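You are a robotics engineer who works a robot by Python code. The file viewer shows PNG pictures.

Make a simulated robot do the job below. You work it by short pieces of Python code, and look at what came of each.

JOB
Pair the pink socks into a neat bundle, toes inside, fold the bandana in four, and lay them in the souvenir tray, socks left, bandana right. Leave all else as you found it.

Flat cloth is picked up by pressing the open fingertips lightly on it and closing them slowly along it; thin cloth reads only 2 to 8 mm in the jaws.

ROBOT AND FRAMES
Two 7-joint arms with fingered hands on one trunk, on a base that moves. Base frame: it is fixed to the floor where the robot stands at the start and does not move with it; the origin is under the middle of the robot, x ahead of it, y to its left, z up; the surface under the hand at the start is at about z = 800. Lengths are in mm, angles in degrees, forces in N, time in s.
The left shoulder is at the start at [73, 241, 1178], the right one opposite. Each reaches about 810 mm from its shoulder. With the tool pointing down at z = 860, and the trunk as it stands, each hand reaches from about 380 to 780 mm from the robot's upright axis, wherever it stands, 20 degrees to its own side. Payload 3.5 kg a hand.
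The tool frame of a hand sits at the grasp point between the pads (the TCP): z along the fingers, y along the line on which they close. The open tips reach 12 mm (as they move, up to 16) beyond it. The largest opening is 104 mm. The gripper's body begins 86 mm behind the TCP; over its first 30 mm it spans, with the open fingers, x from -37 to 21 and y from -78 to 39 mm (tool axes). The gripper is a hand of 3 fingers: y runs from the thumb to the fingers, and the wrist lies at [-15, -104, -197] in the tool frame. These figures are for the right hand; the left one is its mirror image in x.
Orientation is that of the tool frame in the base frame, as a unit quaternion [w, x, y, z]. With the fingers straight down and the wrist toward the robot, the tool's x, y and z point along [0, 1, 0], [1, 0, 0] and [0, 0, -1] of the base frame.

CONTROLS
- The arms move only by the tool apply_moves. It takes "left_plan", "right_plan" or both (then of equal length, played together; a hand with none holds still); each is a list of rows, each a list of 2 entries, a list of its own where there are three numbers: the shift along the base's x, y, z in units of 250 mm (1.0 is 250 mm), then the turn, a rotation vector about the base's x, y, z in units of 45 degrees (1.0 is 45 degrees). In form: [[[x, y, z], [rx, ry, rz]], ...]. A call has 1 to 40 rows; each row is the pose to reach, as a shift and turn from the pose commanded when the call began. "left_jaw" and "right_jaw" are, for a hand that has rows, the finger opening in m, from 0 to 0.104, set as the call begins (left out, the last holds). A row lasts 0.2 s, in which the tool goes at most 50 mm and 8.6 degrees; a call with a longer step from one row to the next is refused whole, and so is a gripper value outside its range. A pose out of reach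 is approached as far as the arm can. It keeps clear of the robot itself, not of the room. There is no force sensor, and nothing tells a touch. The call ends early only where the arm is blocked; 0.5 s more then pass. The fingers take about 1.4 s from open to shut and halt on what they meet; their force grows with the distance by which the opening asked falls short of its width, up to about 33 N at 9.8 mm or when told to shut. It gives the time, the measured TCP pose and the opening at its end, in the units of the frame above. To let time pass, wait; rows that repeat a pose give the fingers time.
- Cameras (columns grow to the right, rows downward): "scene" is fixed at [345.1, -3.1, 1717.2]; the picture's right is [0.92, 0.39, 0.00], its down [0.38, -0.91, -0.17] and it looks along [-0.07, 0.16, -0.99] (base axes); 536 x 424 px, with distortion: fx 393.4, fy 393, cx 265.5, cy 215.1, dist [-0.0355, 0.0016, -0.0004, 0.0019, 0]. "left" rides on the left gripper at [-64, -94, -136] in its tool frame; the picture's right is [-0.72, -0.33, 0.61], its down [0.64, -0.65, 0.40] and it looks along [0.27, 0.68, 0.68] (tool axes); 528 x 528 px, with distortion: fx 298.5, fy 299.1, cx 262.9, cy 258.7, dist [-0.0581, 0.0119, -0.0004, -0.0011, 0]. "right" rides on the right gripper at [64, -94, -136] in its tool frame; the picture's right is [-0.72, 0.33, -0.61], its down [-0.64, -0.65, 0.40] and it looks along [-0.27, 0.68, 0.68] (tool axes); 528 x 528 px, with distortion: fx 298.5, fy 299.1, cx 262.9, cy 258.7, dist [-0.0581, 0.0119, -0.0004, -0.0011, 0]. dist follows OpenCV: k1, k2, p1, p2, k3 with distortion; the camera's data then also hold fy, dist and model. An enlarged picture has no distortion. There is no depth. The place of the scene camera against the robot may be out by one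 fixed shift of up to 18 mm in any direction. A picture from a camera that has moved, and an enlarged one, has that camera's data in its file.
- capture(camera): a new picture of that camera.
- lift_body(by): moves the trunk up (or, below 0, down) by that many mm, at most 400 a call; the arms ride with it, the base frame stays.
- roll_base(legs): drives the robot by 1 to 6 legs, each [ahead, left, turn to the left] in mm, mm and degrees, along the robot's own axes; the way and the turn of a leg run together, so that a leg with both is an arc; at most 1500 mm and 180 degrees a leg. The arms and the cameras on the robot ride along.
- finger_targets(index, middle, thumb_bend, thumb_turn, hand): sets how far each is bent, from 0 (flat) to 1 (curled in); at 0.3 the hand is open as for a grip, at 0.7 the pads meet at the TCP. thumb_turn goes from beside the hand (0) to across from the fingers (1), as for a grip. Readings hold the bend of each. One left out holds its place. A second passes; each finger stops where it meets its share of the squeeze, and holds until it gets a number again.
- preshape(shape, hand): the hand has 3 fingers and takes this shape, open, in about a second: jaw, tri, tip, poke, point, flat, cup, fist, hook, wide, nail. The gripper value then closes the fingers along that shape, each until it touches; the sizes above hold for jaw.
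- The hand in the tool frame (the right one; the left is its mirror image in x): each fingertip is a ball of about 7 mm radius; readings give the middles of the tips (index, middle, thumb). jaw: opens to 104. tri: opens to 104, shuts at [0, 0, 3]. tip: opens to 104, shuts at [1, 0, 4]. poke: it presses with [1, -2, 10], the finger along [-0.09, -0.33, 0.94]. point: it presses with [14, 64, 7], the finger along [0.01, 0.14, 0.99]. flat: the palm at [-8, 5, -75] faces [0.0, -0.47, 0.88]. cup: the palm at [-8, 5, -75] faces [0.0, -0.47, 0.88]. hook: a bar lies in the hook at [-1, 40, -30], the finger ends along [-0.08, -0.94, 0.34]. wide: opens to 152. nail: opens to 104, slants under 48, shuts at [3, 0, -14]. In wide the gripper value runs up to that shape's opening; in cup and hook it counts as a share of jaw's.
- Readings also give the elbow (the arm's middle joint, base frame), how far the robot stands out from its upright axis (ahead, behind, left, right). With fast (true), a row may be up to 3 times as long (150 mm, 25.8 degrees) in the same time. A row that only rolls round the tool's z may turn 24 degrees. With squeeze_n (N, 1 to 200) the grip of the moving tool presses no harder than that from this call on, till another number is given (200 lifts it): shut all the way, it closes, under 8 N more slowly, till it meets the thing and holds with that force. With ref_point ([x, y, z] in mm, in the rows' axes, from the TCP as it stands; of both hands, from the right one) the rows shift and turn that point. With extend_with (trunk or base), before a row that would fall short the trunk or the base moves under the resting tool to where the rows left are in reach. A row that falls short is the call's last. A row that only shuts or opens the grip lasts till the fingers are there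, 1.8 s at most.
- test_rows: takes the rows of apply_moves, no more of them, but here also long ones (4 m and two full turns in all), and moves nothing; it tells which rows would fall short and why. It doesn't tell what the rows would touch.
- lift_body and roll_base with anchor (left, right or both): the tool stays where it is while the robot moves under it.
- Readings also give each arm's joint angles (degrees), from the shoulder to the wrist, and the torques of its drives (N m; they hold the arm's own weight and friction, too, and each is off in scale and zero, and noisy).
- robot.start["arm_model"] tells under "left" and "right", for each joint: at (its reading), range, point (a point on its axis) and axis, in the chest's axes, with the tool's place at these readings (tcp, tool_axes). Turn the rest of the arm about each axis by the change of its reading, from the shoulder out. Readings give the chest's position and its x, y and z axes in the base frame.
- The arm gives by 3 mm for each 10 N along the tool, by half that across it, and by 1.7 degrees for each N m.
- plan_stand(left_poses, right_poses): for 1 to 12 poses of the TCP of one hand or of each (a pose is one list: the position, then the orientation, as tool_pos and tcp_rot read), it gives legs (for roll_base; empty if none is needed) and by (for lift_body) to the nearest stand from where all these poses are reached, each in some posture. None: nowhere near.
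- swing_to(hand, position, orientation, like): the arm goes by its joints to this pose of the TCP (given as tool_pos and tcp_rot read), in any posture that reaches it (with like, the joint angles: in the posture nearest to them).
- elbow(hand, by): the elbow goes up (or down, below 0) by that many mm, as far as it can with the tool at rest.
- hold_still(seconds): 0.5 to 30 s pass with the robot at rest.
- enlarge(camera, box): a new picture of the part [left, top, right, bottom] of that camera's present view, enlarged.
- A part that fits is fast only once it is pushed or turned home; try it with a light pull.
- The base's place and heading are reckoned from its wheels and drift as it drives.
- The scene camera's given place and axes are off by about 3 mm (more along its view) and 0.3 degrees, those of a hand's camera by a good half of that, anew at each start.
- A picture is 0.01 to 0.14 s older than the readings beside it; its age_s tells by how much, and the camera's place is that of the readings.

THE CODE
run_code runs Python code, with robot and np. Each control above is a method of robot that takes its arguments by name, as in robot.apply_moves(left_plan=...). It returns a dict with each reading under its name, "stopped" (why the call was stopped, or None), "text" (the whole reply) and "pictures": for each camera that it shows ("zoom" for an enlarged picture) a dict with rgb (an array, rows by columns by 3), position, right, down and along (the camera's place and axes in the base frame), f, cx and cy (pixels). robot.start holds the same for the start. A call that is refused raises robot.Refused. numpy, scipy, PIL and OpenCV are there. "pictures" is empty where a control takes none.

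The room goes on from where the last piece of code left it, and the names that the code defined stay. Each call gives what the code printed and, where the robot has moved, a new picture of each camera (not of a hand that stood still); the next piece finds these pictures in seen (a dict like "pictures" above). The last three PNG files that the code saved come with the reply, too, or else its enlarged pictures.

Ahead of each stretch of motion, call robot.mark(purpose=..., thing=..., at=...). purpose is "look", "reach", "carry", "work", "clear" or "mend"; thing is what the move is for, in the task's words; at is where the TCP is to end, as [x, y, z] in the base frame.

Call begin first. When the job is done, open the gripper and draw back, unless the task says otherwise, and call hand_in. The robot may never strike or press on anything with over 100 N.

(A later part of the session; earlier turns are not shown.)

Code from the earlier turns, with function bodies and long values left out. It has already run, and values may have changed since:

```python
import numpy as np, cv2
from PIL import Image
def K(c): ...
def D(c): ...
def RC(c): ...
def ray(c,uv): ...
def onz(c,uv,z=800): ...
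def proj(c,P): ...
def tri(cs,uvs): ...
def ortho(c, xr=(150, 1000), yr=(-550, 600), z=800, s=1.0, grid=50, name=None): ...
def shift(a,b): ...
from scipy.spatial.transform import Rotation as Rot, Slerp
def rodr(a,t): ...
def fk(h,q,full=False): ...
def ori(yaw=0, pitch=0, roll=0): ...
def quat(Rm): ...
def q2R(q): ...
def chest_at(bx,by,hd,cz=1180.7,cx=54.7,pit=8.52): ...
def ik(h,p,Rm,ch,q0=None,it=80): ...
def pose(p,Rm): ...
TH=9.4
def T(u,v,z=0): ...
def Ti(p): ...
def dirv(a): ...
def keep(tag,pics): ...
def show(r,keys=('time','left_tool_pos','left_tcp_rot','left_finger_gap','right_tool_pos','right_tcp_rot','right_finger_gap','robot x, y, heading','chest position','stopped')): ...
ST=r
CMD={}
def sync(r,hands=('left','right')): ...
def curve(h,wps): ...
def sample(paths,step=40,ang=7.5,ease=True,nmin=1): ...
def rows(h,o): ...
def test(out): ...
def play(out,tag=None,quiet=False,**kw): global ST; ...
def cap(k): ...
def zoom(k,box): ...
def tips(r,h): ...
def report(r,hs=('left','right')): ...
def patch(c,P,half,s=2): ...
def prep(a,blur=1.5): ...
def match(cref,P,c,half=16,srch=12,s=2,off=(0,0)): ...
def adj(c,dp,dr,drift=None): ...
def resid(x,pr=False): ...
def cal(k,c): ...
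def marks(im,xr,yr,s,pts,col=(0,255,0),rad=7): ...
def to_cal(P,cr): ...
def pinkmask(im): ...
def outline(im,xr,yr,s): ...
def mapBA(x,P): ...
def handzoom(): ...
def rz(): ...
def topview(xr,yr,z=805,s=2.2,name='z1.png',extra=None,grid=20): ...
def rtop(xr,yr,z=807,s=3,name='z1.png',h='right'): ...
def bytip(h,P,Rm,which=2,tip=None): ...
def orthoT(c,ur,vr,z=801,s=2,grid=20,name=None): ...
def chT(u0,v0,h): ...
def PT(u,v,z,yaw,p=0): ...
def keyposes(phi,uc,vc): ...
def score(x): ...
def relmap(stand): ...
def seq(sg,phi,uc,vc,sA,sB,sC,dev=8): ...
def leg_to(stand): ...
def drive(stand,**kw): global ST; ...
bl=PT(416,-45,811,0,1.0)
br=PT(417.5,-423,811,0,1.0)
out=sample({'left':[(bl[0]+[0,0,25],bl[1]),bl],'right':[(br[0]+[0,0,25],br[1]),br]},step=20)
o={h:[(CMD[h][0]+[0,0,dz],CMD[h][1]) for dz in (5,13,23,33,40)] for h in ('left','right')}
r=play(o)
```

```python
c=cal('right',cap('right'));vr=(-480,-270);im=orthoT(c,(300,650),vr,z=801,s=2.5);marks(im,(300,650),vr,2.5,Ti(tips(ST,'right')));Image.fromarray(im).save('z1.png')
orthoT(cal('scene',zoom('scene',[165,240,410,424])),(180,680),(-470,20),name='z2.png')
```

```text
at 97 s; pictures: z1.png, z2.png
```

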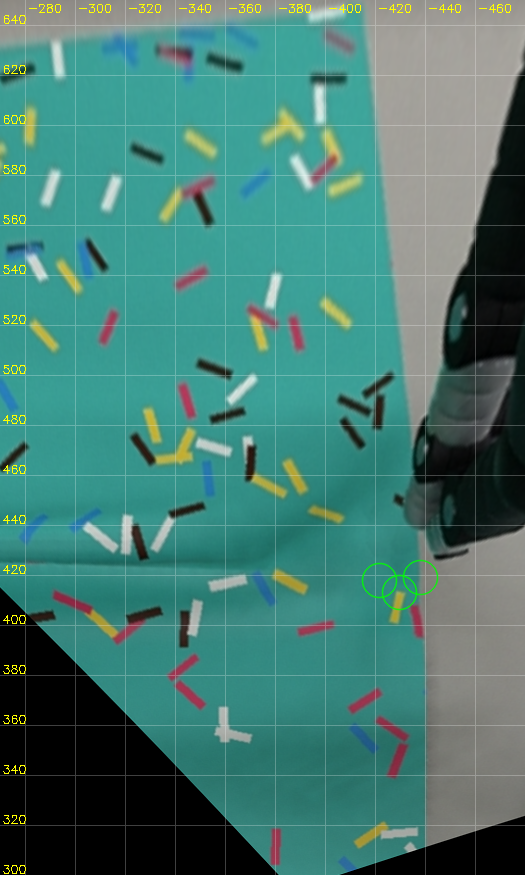

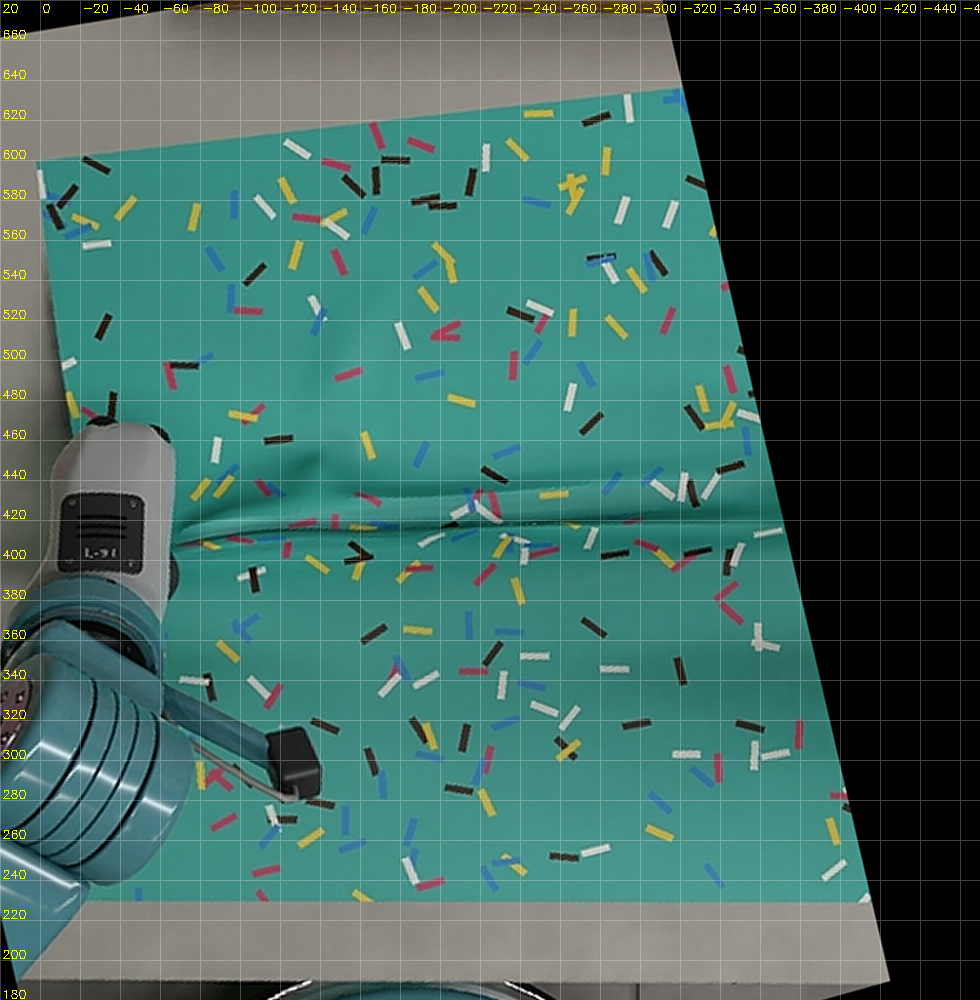

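```python
robot.mark(purpose='mend',thing='bandana, middle of the right edge',at=[float(x) for x in T(438,-412,809)])
br=PT(439.5,-410,809,3,0.3)
r=play(sample({'right':[(br[0]+[0,0,25],br[1]),(br[0]+[0,0,4],br[1]),br]},step=14),right_jaw=0.060,squeeze_n=200)
print(Ti(tips(r,'right')).round(1))
c=cal('right',cap('right'));im=orthoT(c,(300,650),vr,z=801,s=2.5);marks(im,(300,650),vr,2.5,Ti(tips(ST,'right')));Image.fromarray(im).save('z1.png')
r=play({'right':[CMD['right']]*6},right_jaw=0.024,squeeze_n=7)
print(Ti(tips(r,'right')).round(1));rz()
```

```text
t 98.4 stopped None chest [-31.1, -262.1, 1181.1]
  right [ 500.8 -334.5  812.1] err [ 0.2 -1.8  3.1] ang 0.3 gap 62.1 tips [[6.0, 36.7, 3.5], [-11.1, 36.9, 4.5], [-1.2, -37.5, 2.5]] 
     q [58.0, 43.5, -68.7, 103.0, 27.6, -69.0, 63.4] tau [7.61, 1.72, 3.15, 2.09, 0.12, 0.06, 0.06] elb [ 172. -662. 1031.]
[[ 475.8 -403.7  808.9]
 [ 476.9 -420.8  807.9]
 [ 402.1 -415.1  809.3]]
t 100.1 stopped None chest [-31.0, -262.0, 1181.0]
  right [ 501.2 -334.3  812.3] err [ 0.6 -1.6  3.3] ang 0.3 gap 21.8 tips [[6.2, 18.4, 4.0], [-11.3, 19.0, 3.8], [-0.6, -18.9, 2.5]] 
     q [57.9, 43.5, -68.7, 103.1, 27.3, -68.9, 63.7] tau [7.87, 2.41, 2.99, 1.78, 0.34, -0.22, 0.01] elb [ 172. -662. 1031.]
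[[ 457.9 -404.5  808.5]
 [ 459.5 -421.9  808.7]
 [ 421.1 -413.3  809.6]]
at 100 s; pictures: scene, right, z1.png, z2.png
```

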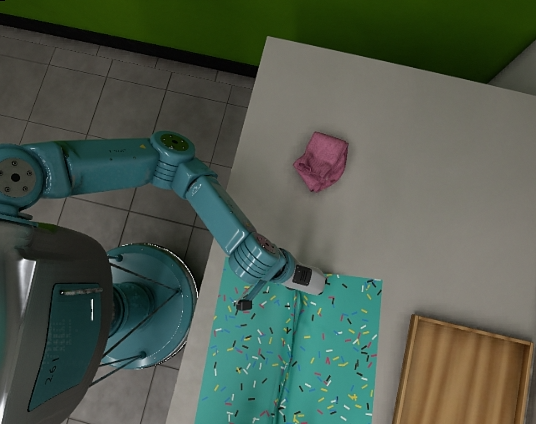

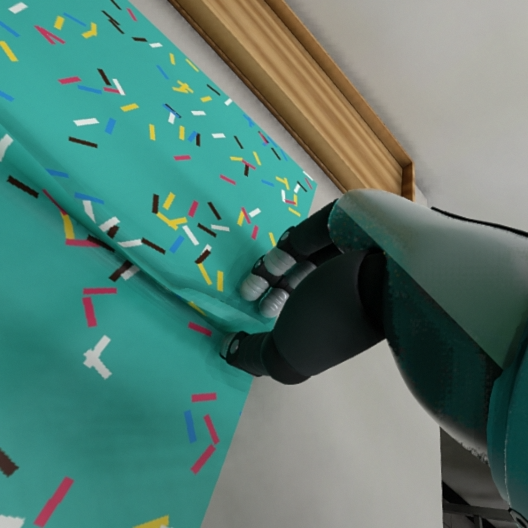

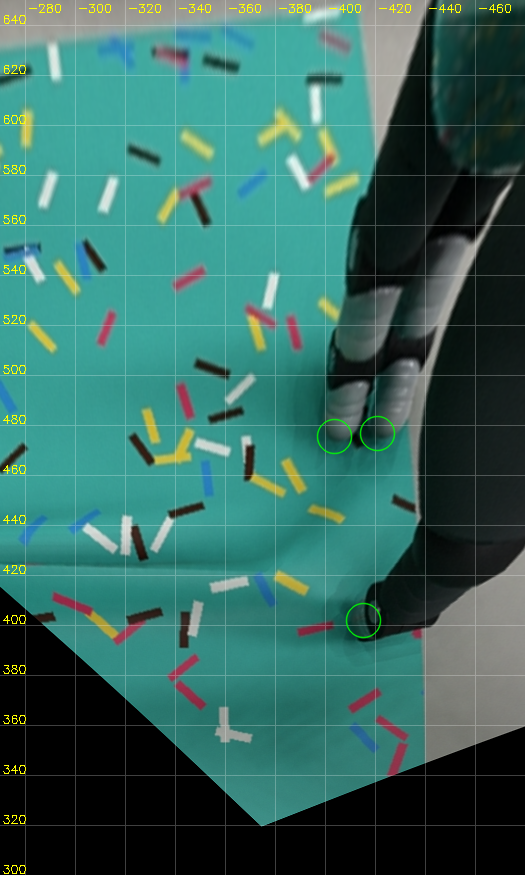

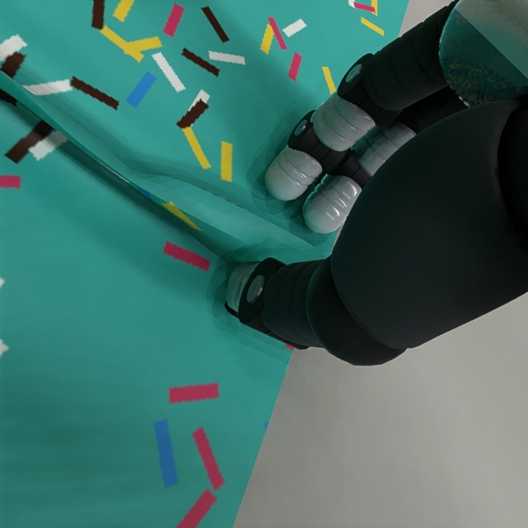

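```python
r=play({'right':[(CMD['right'][0]+[0,0,0.7],CMD['right'][1])]*5},right_jaw=0.0,squeeze_n=14)
Image.fromarray(zoom('right',[170,250,320,400])['rgb']).save('z1.png')
robot.mark(purpose='work',thing='fold the bandana in half',at=[float(x) for x in T(540,-400,1010)])
r=play({'right':[(CMD['right'][0]+[0,0,dz],CMD['right'][1]) for dz in (5,13,23,33,40)]})
rz()
```

```text
t 102.2 stopped None chest [-30.9, -262.0, 1181.0]
  right [ 499.5 -335.7  813.6] err [-1.1 -3.   3.9] ang 0.4 gap 0.2 tips [[6.1, 3.6, 5.0], [-11.0, 3.5, 5.3], [-0.1, -6.6, 3.6]] 
     q [57.9, 43.6, -68.6, 103.3, 27.4, -69.0, 63.7] tau [8.06, 1.52, 3.61, 1.31, -0.01, -0.25, 0.1] elb [ 176. -663. 1030.]
t 104.2 stopped None chest [-31.2, -263.0, 1181.7]
  right [ 498.6 -336.1  850.1] err [-2.  -3.4  0.4] ang 0.3 gap 0.2 tips [[5.7, 5.2, 4.8], [-11.0, 3.5, 5.3], [-0.3, -6.1, 4.4]] 
     q [61.7, 45.3, -67.9, 107.2, 31.6, -73.3, 63.1] tau [10.94, 1.28, 5.78, 2.51, -0.48, 0.23, 0.12] elb [ 177. -670. 1048.]
at 105 s; pictures: scene, right, z1.png, z2.png
```

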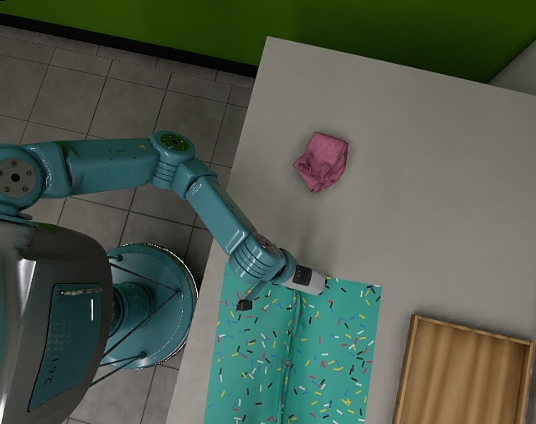

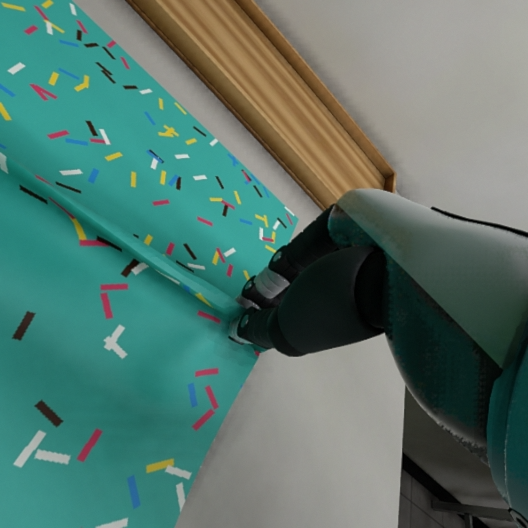

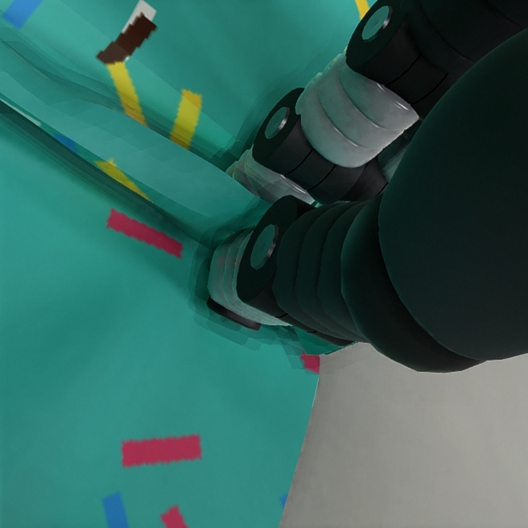

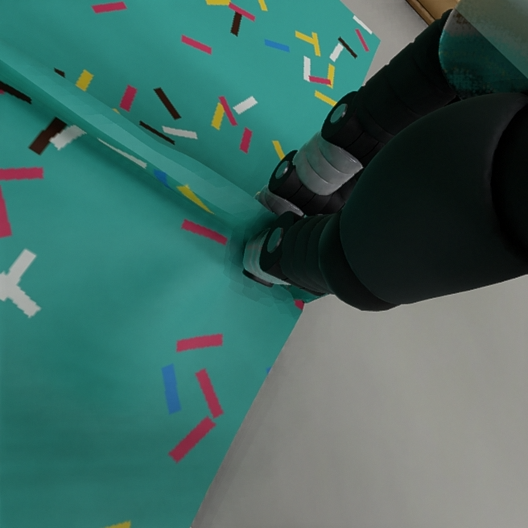

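```python
sync(ST)
phi=12;C=np.array([440.,-235]);d=dirv(phi)[:2];n=dirv(phi+90)[:2]
PIN={'left':np.array([0.5,-10,2.]),'right':np.array([-1,-1,4.5])}
def pinpose(h,u,v,z,yaw,p):
    P,Rm=PT(u,v,z,yaw,p);return (P-Rm@PIN[h],Rm)
def both(c,zl,zr,yaw,p,half,fl=0,fr=0):
    dd=dirv(yaw)[:2];nn=dirv(yaw+90)[:2];c=np.array(c,float)
    return {'left':pinpose('left',*(c+half*nn+fl*dd),zl,yaw,p),'right':pinpose('right',*(c-half*nn+fr*dd),zr,yaw,p)}
ws=[both((452,-226),900,896,7,8,185),both((510,-217),965,957,10,17,185.5),both(C+118*d,1008,998,phi,24,186)]
out=sample({h:[w[h] for w in ws] for h in ('left','right')},step=25)
test(out)
r=play(out)
Image.fromarray(zoom('scene',[215,240,415,424])['rgb']).save('z1.png')
```

```text
10 rows: every row is in reach
left fingertips at the last pose, as now bent (base frame): [[525.0, 54.0, 1012.0], [517.0, 68.0, 1012.0], [512.0, 55.0, 1006.0]]
right fingertips at the last pose, as now bent (base frame): [[653.0, -281.0, 999.0], [658.0, -298.0, 998.0], [646.0, -291.0, 995.0]]
t 111.3 stopped None chest [-30.2, -262.7, 1180.5]
  left [ 525.    60.3 1014.6] err [2.6 1.5 0.7] ang 0.4 gap 0.0 tips [[-6.4, -3.6, 1.9], [10.6, -5.3, 1.2], [0.2, -16.1, 1.5]] 
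     q [60.7, 20.1, -38.6, 95.8, 5.6, -80.3, 43.5] tau [10.16, 1.02, 3.27, 2.86, -0.71, 0.76, 0.1] elb [ 155.   96. 1019.]
  right [ 649.3 -287.6 1002. ] err [ 0.3  1.9 -0.5] ang 0.4 gap 0.2 tips [[9.1, 2.3, 4.5], [-11.0, 3.5, 5.3], [-0.3, -6.1, 4.4]] 
     q [76.0, 37.5, -62.6, 87.2, 30.8, -53.9, 46.4] tau [13.46, 0.92, 6.01, 2.82, -0.41, 0.52, 0.22] elb [ 226. -630. 1090.]
at 112 s; pictures: scene, right, left, z1.png
```

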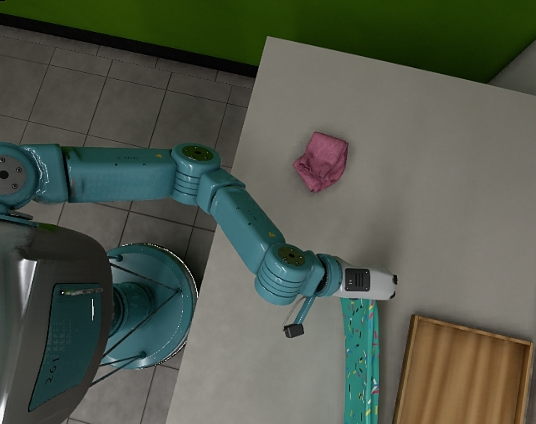

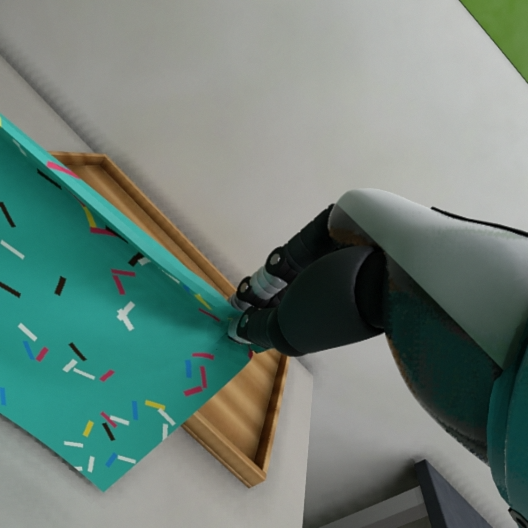

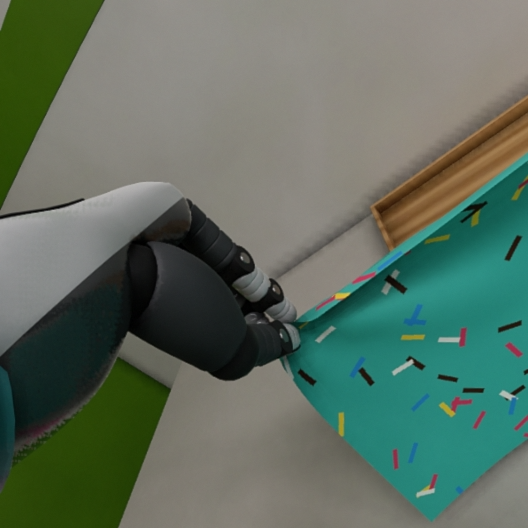

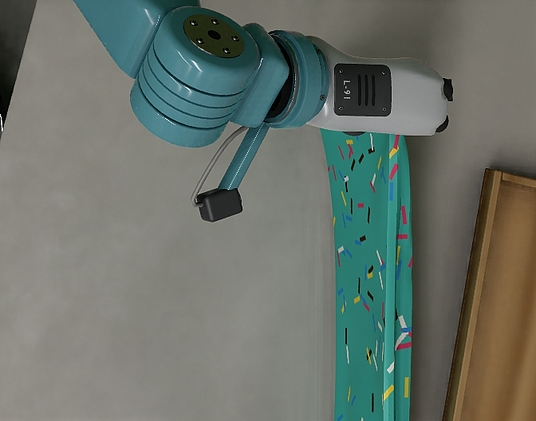

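```python
cl=cal('left',cap('left'));cr=cal('right',cap('right'));cs2=cal('scene',zoom('scene',[215,240,415,424]))
for z in (801,810,820,830):
    e=Ti(onz(cs2,[(325,140),(335,260),(334,420)],z))[:,:2]
    a=Ti(onz(cl,[(432,520),(527,443)],z))[:,:2];b=Ti(onz(cr,[(104,492),(1,413)],z))[:,:2]
    f=lambda P:np.c_[(P-C)@d,(P-C)@n].round().tolist()
    print(z,'scene',f(e),'left',f(a),'right',f(b))
print([((Ti(tips(ST,h))[2,:2]-C)@d).round() for h in ('left','right')])
```

```text
801 scene [[105.0, 146.0], [114.0, 30.0], [110.0, -118.0]] left [[90.0, 220.0], [106.0, 127.0]] right [[97.0, -210.0], [111.0, -110.0]]
810 scene [[104.0, 147.0], [112.0, 31.0], [108.0, -115.0]] left [[87.0, 217.0], [103.0, 127.0]] right [[93.0, -208.0], [107.0, -110.0]]
820 scene [[102.0, 147.0], [110.0, 33.0], [107.0, -112.0]] left [[83.0, 213.0], [99.0, 127.0]] right [[89.0, -204.0], [102.0, -111.0]]
830 scene [[100.0, 147.0], [108.0, 34.0], [105.0, -109.0]] left [[80.0, 210.0], [95.0, 127.0]] right [[84.0, -201.0], [97.0, -111.0]]
[np.float64(115.0), np.float64(114.0)]
at 116 s; pictures: 253_zoom.png
```

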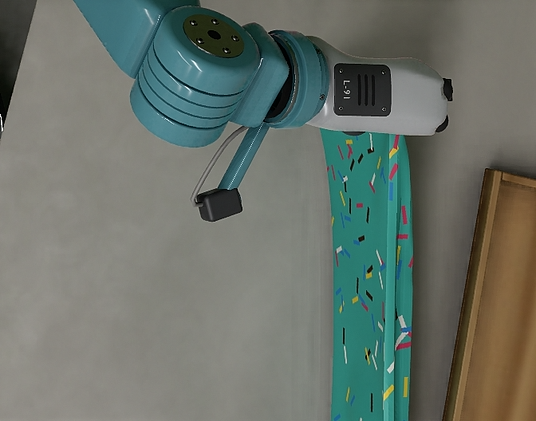

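```python
robot.mark(purpose='work',thing='lay the halved bandana down',at=[float(x) for x in T(*(C-105*d+186*n),822)])
ws=[both(C+s_*d,zl,zr,phi,p,186.5,0,fr) for s_,zl,zr,p,fr in [(85,997,987,25,0),(48,968,959,27,0),(-30,892,885,31,3),(-88,836,832,35,6),(-108,817,816,36,8)]]
out=sample({h:[w[h] for w in ws] for h in ('left','right')},step=22)
test(out)
```

```text
15 rows: every row is in reach
left fingertips at the last pose, as now bent (base frame): [[314.0, -28.0, 822.0], [306.0, -14.0, 822.0], [302.0, -26.0, 814.0]]
right fingertips at the last pose, as now bent (base frame): [[446.0, -360.0, 817.0], [455.0, -378.0, 817.0], [443.0, -370.0, 812.0]]
at 117 s; pictures: scene
```

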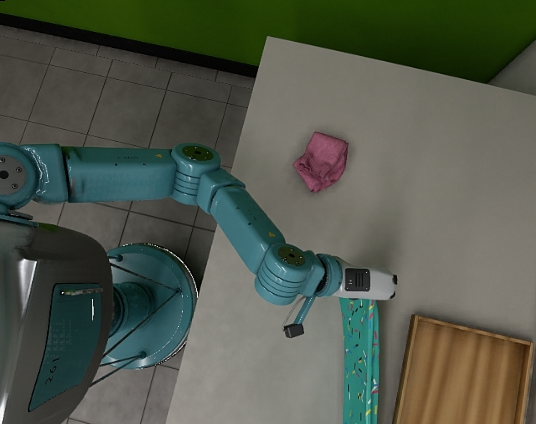

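```python
r=play(out)
orthoT(cal('scene',zoom('scene',[165,240,410,424])),(180,680),(-470,40),name='z1.png')
handzoom()
```

```text
t 124.9 stopped None chest [-30.2, -262.7, 1180.8]
  left [313.5 -19.9 826.5] err [3.  3.8 2. ] ang 0.2 gap 0.0 tips [[-6.4, -3.6, 1.9], [10.6, -5.5, 1.9], [-0.2, -15.1, 2.0]] 
     q [14.3, 33.0, -57.5, 123.9, -47.3, -73.9, 76.6] tau [3.9, 1.46, 2.05, 3.39, -0.89, 0.22, 0.07] elb [-47. 135. 912.]
  right [ 444.8 -370.3  819.7] err [-0.5 -0.5 -0.5] ang 0.2 gap 0.2 tips [[9.1, 2.3, 4.5], [-11.0, 3.5, 5.3], [-0.3, -6.1, 4.4]] 
     q [24.7, 57.9, -61.4, 120.6, -38.5, -50.5, 94.3] tau [6.26, 4.99, 4.52, 3.78, -0.48, -0.15, 0.18] elb [  56. -726. 1007.]
at 127 s; pictures: scene, right, left, z1.png, z2.png
```

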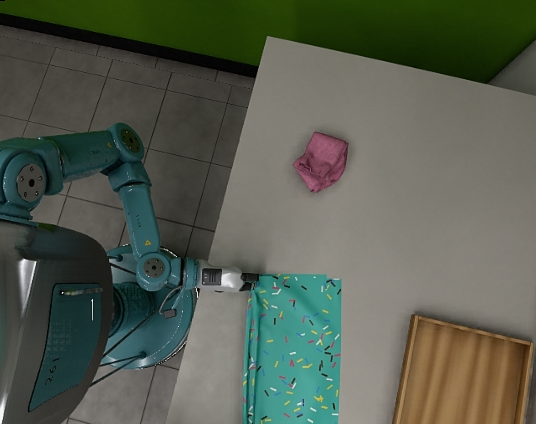

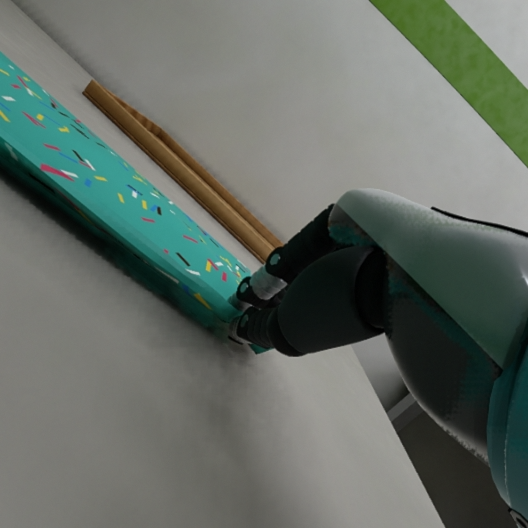

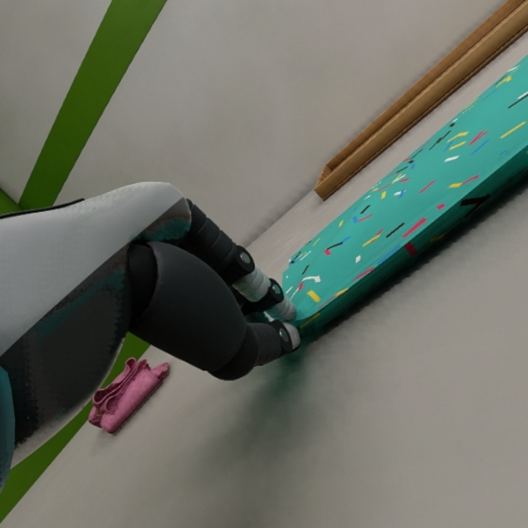

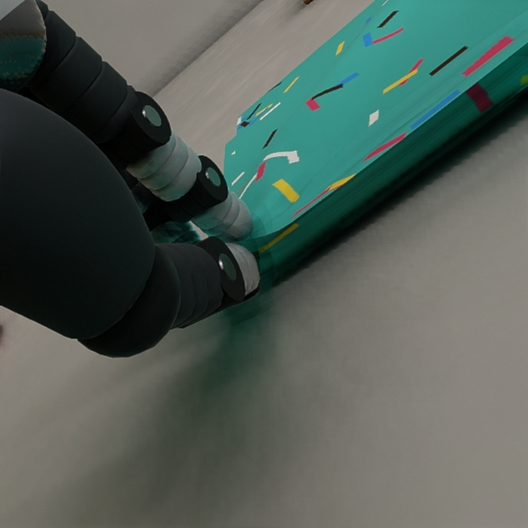

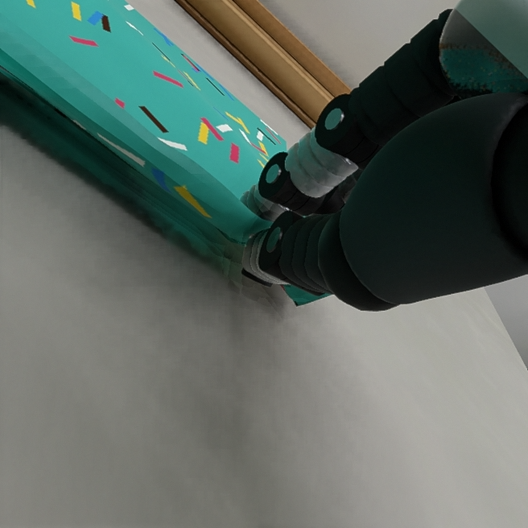

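```python
def orthoP(c,ang,xr,yr,z=802,s=2,grid=20,name=None):
    c2=dict(c);Rz=Rot.from_euler('z',-ang,degrees=True).as_matrix()
    for k in ('position','right','down','along'): c2[k]=Rz@np.array(c[k],float)
    return ortho(c2,xr,yr,z,s,grid,name)
cS=cal('scene',zoom('scene',[225,255,370,424]))
orthoP(cS,TH+phi,(240,520),(-480,-80),s=2.8,name='z1.png')
Image.fromarray(zoom('scene',[290,258,360,328])['rgb']).save('z2.png')
Image.fromarray(zoom('right',[90,100,270,280])['rgb']).save('z3.png')
```

```text
at 133 s; pictures: z1.png, z2.png, z3.png
```

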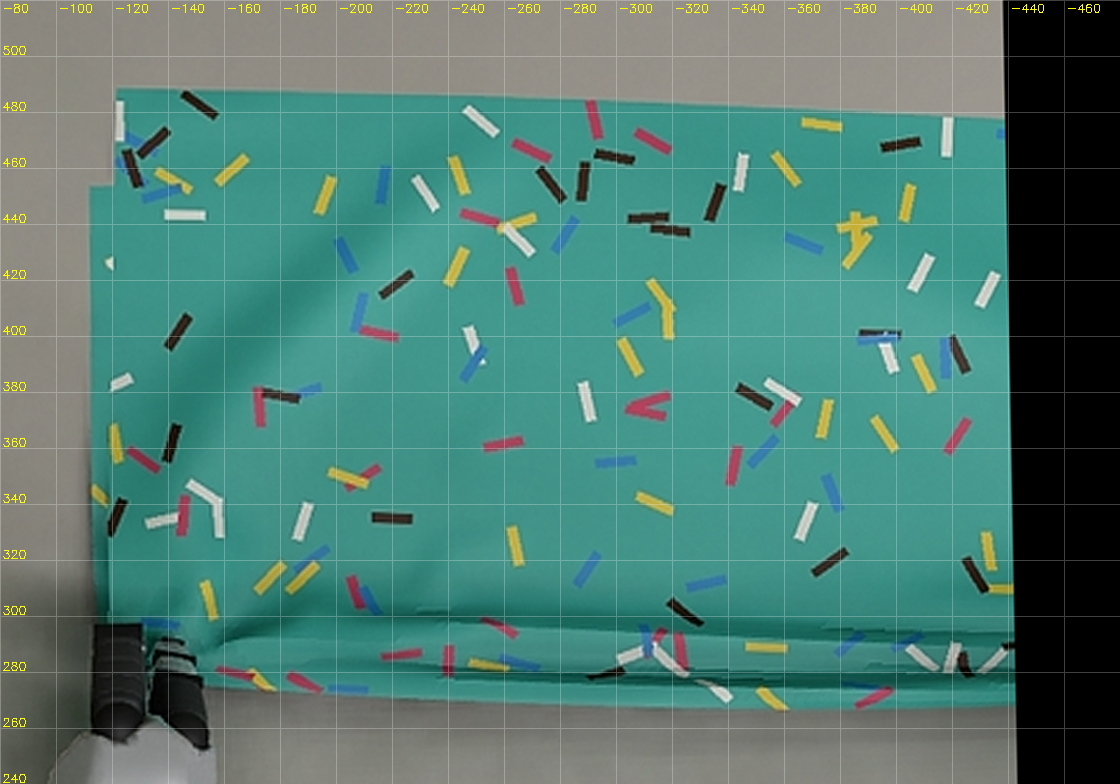

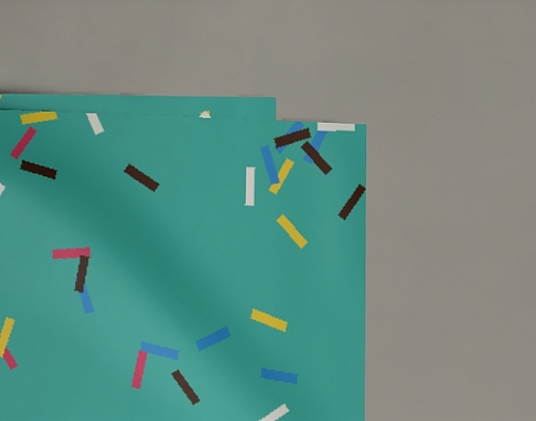

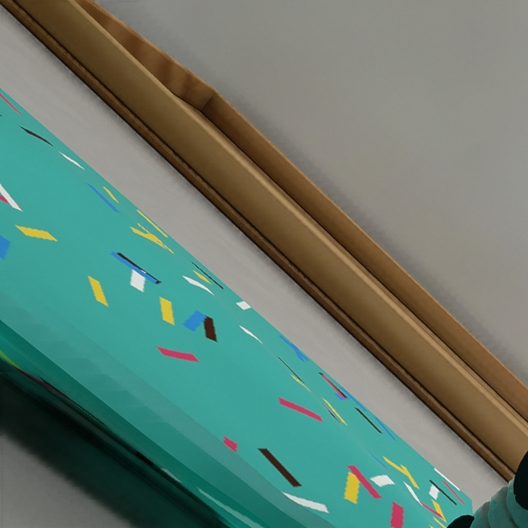

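```python
robot.mark(purpose='clear',thing='bandana fold',at=[float(x) for x in CMD['left'][0]+[0,0,60]])
D3=dirv(TH+phi)
o={h:[(CMD[h][0]+b*D3+[0,0,z],ori(TH+phi,p)) for b,z,p in [(0,3,36),(-1,7,36),(-3,11,36),(-6,16,35),(-8,26,33),(-6,42,28)]] for h in ('left','right')}
test(o)
r=play(o,left_jaw=0.04,right_jaw=0.04,squeeze_n=200)
cS=cal('scene',zoom('scene',[225,255,370,424]))
orthoP(cS,TH+phi,(220,520),(-480,-80),s=2.6,name='z1.png')
```

```text
6 rows: every row is in reach
left fingertips at the last pose, as now bent (base frame): [[308.0, -30.0, 864.0], [300.0, -16.0, 863.0], [296.0, -29.0, 859.0]]
right fingertips at the last pose, as now bent (base frame): [[440.0, -362.0, 858.0], [449.0, -380.0, 858.0], [437.0, -373.0, 855.0]]
t 134.9 stopped None chest [-30.2, -262.8, 1180.8]
  left [309.  -24.8 866.4] err [ 4.1  1.1 -0.1] ang 0.4 gap 39.8 tips [[-5.5, 27.1, 4.3], [10.8, 26.6, 4.1], [-0.9, -27.5, 3.2]] 
     q [18.9, 31.6, -53.8, 133.9, -32.1, -85.0, 63.9] tau [4.36, 1.27, 2.11, 3.31, -1.02, 0.42, 0.1] elb [-25. 133. 917.]
  right [ 440.3 -372.7  860.9] err [ 0.5 -0.7 -1.3] ang 0.3 gap 38.8 tips [[6.4, 26.5, 3.6], [-11.1, 27.6, 4.4], [0.2, -28.0, 2.6]] 
     q [33.0, 62.7, -60.8, 130.3, -14.4, -56.3, 80.6] tau [7.62, 4.75, 4.94, 3.64, -0.53, 0.02, 0.13] elb [  76. -738. 1036.]
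at 135 s; pictures: scene, right, left, z1.png
```

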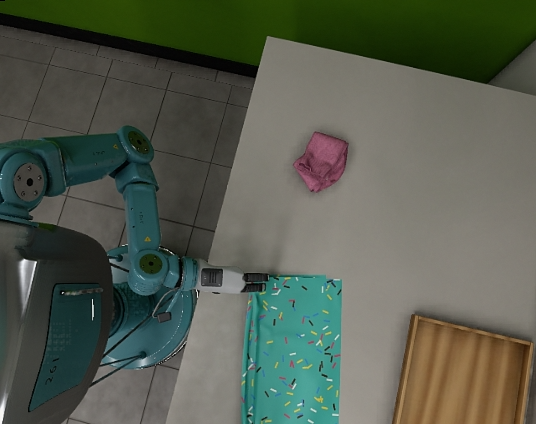

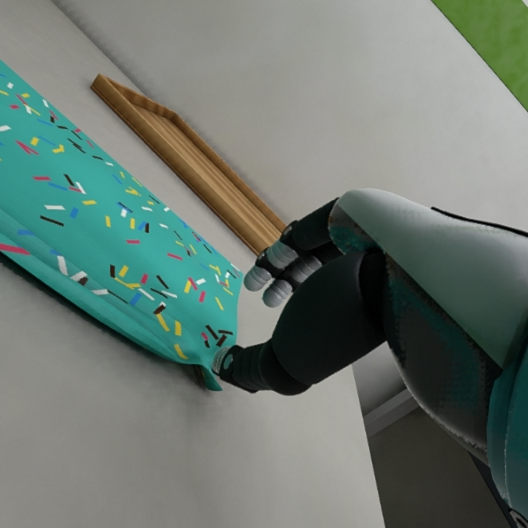

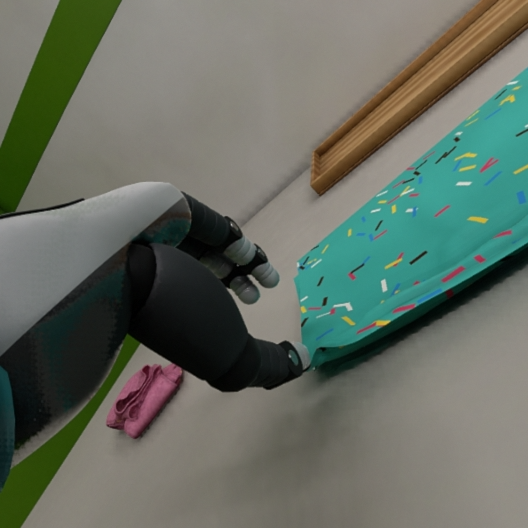

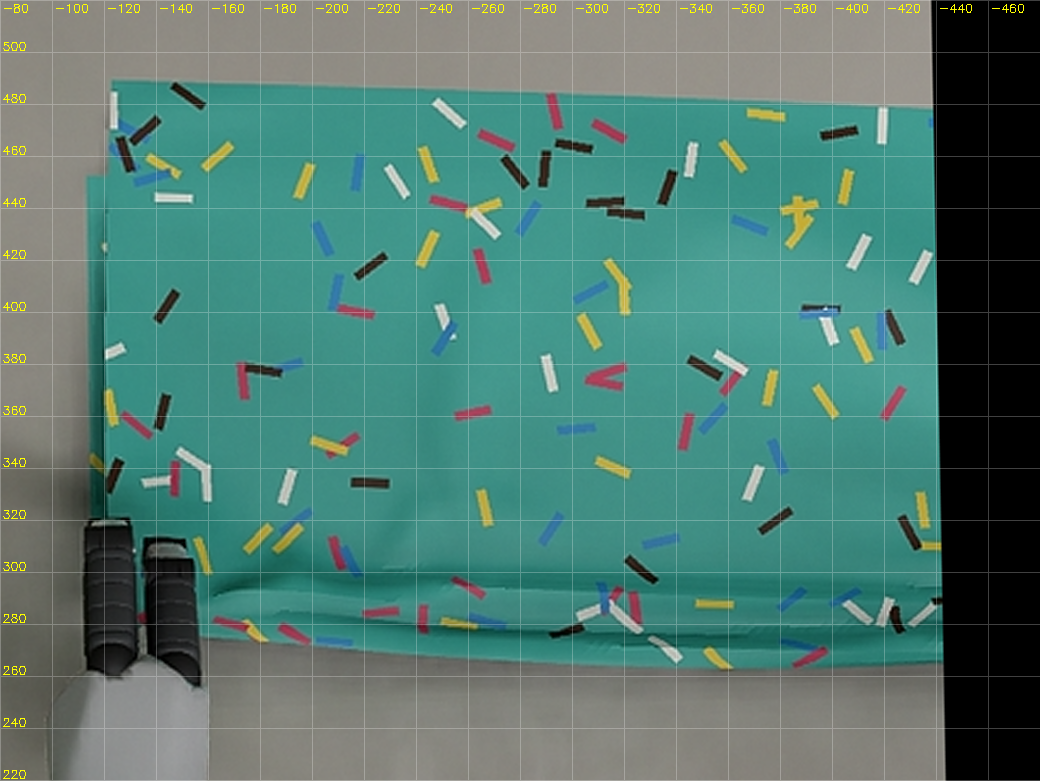

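```python
AP=TH+phi
RP=Rot.from_euler('z',AP,degrees=True).as_matrix()
def PP(x,y,z,yaw=0,p=0): return RP@np.array([x,y,z],float),ori(AP+yaw,p)
def Pi(P): return np.array(P,float)@RP
robot.mark(purpose='mend',thing='uneven left corners of the bandana',at=[float(x) for x in PP(445,-123,812)[0]])
out=sample({'left':[PP(360,-128,870,-5,14),PP(446,-126,845,-10,1)],'right':[PP(330,-495,880,-4,14),PP(400,-485,890,-10,0)]},step=30)
r=play(out,left_jaw=0.060)
def ptop(h,xr,yr,name,s=3,z=801.5,box=None):
    c=cal(h,cap(h) if box is None else zoom(h,box));im=orthoP(c,AP,xr,yr,z,s);marks(im,xr,yr,s,Pi(tips(ST,h)));Image.fromarray(im).save(name);return c
ptop('left',(360,510),(-230,-80),'z1.png',s=5);ptop('right',(250,510),(-580,-380),'z2.png',s=3)
print(Pi(tips(r,'left')).round(1))
```

```text
t 136.8 stopped None chest [-30.4, -262.7, 1180.8]
  left [463.5  46.4 844.8] err [ 2.3  1.  -0.2] ang 0.3 gap 58.8 tips [[-6.0, 37.4, 4.4], [10.9, 37.2, 4.3], [-0.3, -37.6, 3.8]] 
     q [50.4, 24.3, -41.5, 88.7, 23.0, -74.8, 34.6] tau [9.35, 1.72, 3.21, 3.12, -0.47, 0.73, 0.11] elb [117. 116. 980.]
  right [ 549.1 -305.2  889.7] err [-0.3  0.4 -0.3] ang 0.5 gap 38.8 tips [[6.4, 26.5, 3.6], [-11.1, 27.6, 4.4], [0.2, -28.0, 2.6]] 
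     q [65.6, 35.1, -59.9, 94.6, 34.5, -78.0, 53.3] tau [12.2, 1.1, 5.29, 3.15, -0.44, 0.49, 0.2] elb [ 210. -622. 1049.]
[[ 484.4 -138.2  841. ]
 [ 487.1 -121.5  841.1]
 [ 411.4 -119.8  840.4]]
at 137 s; pictures: scene, right, left, z1.png, z2.png
```

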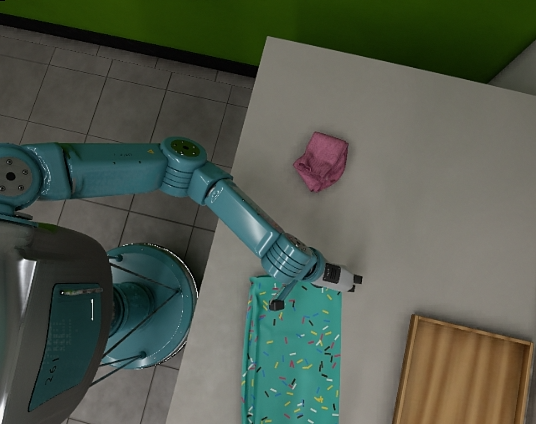

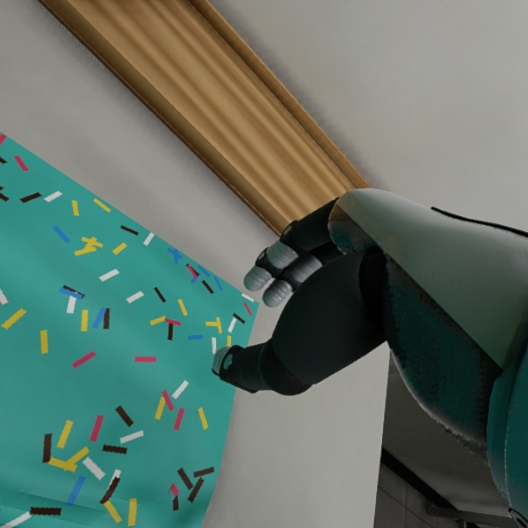

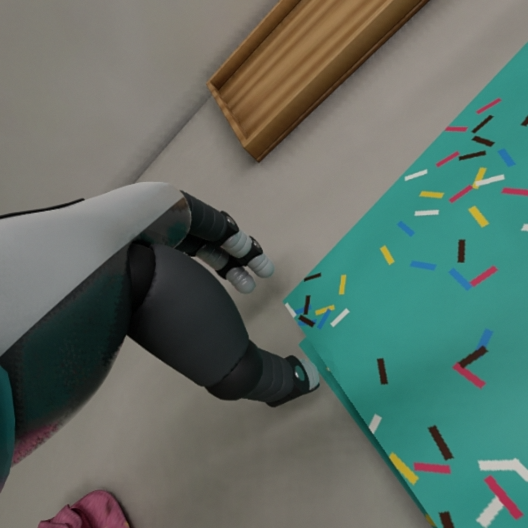

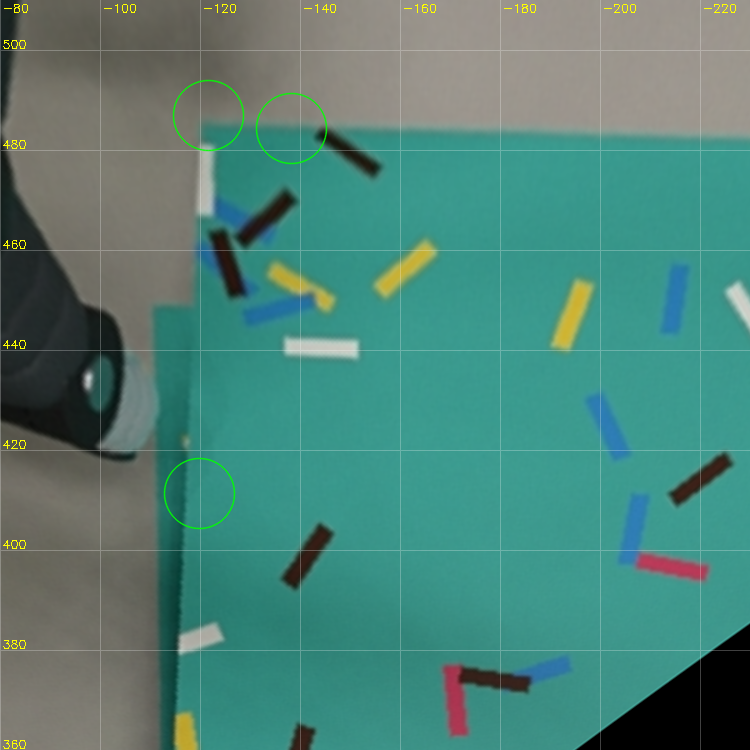

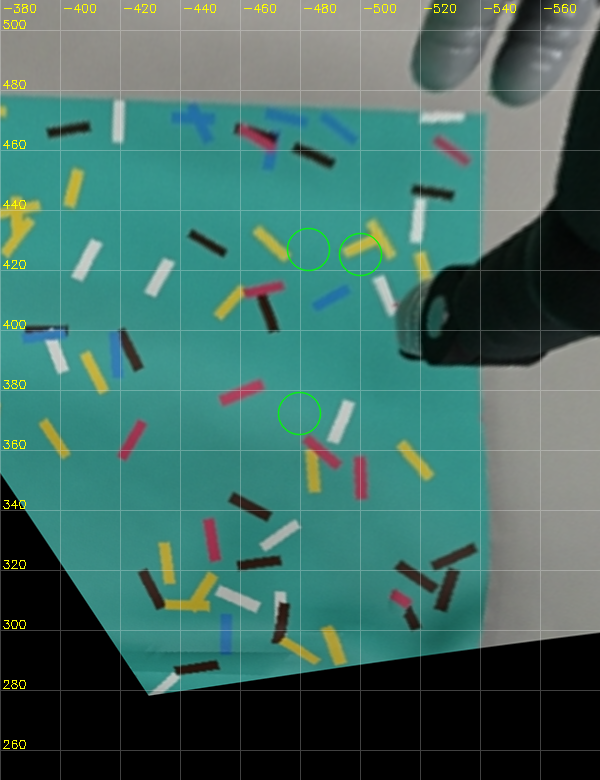

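```python
tL=(2.4,37.3,4.35);tR=(-2.3,27,4.0)
def fing(h,x,y,z,yaw=-2,p=-9):
    P,Rm=PP(x,y,z,yaw,p);return bytip(h,P,Rm,tip=tL if h=='left' else tR)
out=sample({'left':[fing('left',479,-172,826),fing('left',478.5,-175,806.8)],'right':[fing('right',468,-455,835),fing('right',470,-450,806.8)]},step=18)
test(out)
r=play(out)
print(Pi(tips(r,'left')).round(1),Pi(tips(r,'right')).round(1))
ptop('left',(380,510),(-260,-90),'z1.png',s=4);ptop('right',(380,510),(-560,-380),'z2.png',s=4)
```

```text
7 rows: every row is in reach
left fingertips at the last pose, as now bent (base frame): [[514.0, 5.0, 808.0], [508.0, 21.0, 808.0], [442.0, -14.0, 821.0]]
right fingertips at the last pose, as now bent (base frame): [[599.0, -239.0, 806.0], [605.0, -255.0, 806.0], [550.0, -263.0, 815.0]]
t 138.7 stopped None chest [-32.1, -263.0, 1181.4]
  left [479.    0.  818.7] err [2.9 2.6 1.8] ang 0.3 gap 58.8 tips [[-6.0, 37.4, 4.4], [10.9, 37.2, 4.3], [-0.3, -37.6, 3.8]] 
     q [55.7, 11.8, -43.4, 72.7, 20.2, -81.2, 40.7] tau [9.72, 0.12, 2.42, 3.09, -0.29, 0.38, 0.09] elb [148.  51. 988.]
  right [ 576.9 -253.5  814.8] err [ 0.4  0.5 -0.2] ang 0.3 gap 38.8 tips [[6.4, 26.5, 3.6], [-11.1, 27.6, 4.4], [0.2, -28.0, 2.6]] 
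     q [68.1, 18.7, -62.1, 62.1, 41.2, -66.6, 34.9] tau [11.18, -1.02, 3.03, 2.86, 0.27, 0.14, 0.21] elb [ 234. -539. 1041.]
[[ 482.  -181.9  808.5]
 [ 482.4 -165.   808.6]
 [ 408.3 -173.9  820.8]] [[ 470.5 -441.1  807.2]
 [ 470.8 -458.6  806.2]
 [ 416.6 -445.3  816.5]]
at 139 s; pictures: scene, right, left, z1.png, z2.png
```

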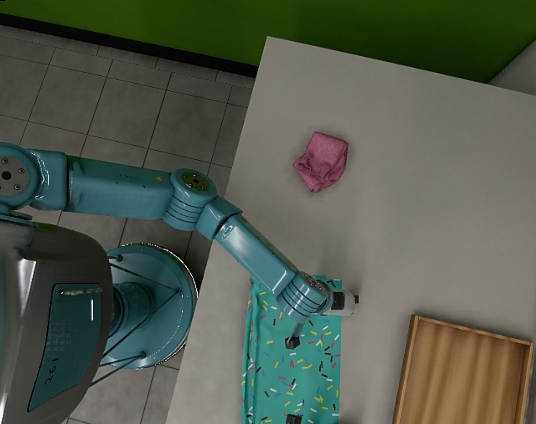

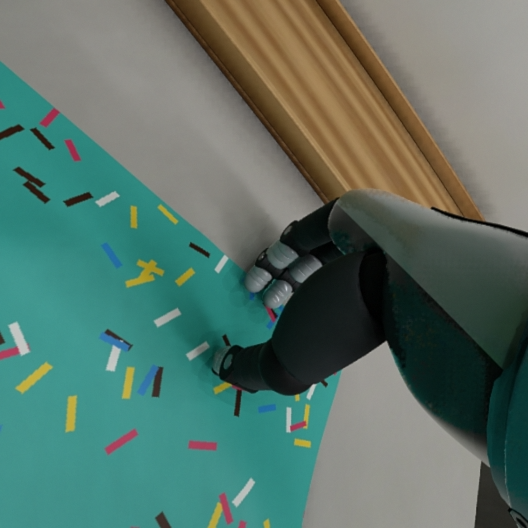

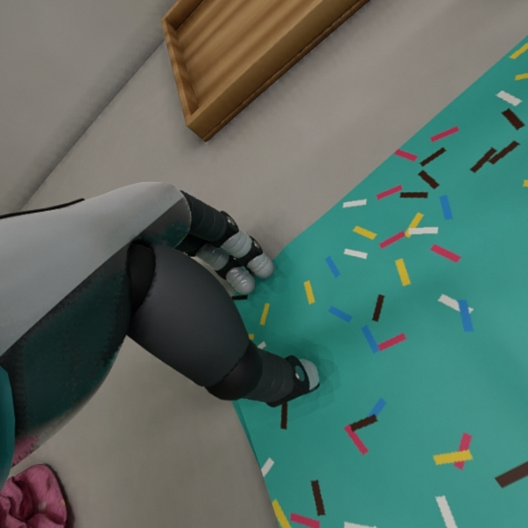

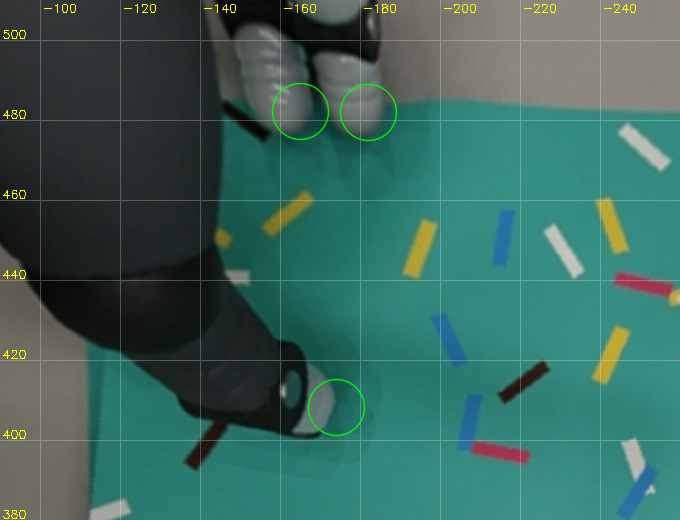

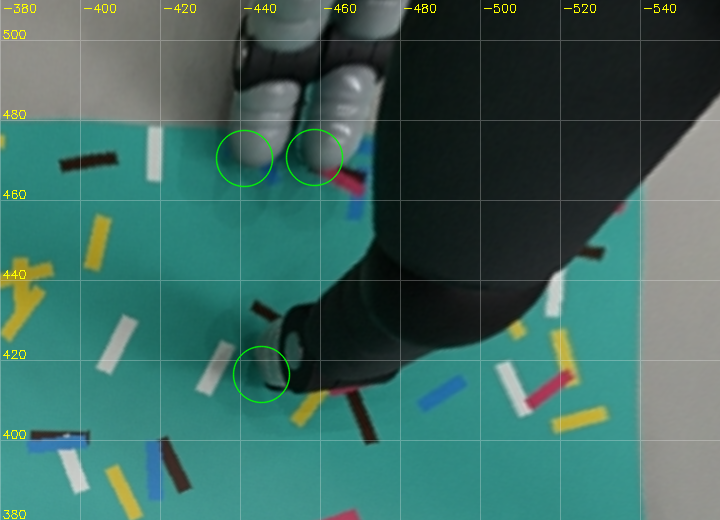

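```python
o={}
for h,dx,dz in (('left',-30,-1.0),('right',-13,-2.0)):
    p0,Rm=CMD[h];o[h]=[(p0+RP@np.array([dx*f,6*f,dz]),Rm) for f in (0,.1,.3,.5,.7,.9,1)]
r=play(o)
print(Pi(tips(r,'left')).round(1),Pi(tips(r,'right')).round(1))
ptop('left',(340,510),(-260,-90),'z1.png',s=4);ptop('right',(340,510),(-560,-380),'z2.png',s=4)
cS=cal('scene',zoom('scene',[225,255,370,424]))
orthoP(cS,AP,(220,520),(-480,-80),s=2.6,name='z3.png')
```

```text
t 140.7 stopped None chest [-32.1, -262.8, 1181.4]
  left [447.3  -5.1 816.9] err [1.4 2.9 1. ] ang 0.4 gap 59.7 tips [[-6.0, 37.4, 4.4], [10.9, 37.2, 4.3], [-0.3, -37.6, 3.8]] 
     q [51.1, 15.2, -43.3, 83.3, 19.4, -85.4, 43.4] tau [9.04, 0.24, 2.5, 2.35, -0.04, 0.0, 0.01] elb [129.  69. 973.]
  right [ 563.8 -252.9  817. ] err [1.6 0.2 4. ] ang 0.7 gap 39.4 tips [[6.4, 26.5, 3.6], [-11.1, 27.6, 4.4], [0.2, -28.0, 2.6]] 
     q [67.3, 20.9, -63.7, 67.6, 40.9, -67.6, 38.5] tau [10.01, -0.37, 2.48, 2.33, 0.56, -0.33, 0.05] elb [ 234. -549. 1040.]
[[ 450.7 -175.1  806.9]
 [ 451.  -158.2  807. ]
 [ 376.9 -167.1  818.9]] [[ 458.5 -435.6  809.6]
 [ 459.  -453.1  808.6]
 [ 404.6 -440.1  818.5]]
at 141 s; pictures: scene, right, left, z1.png, z2.png, z3.png
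```

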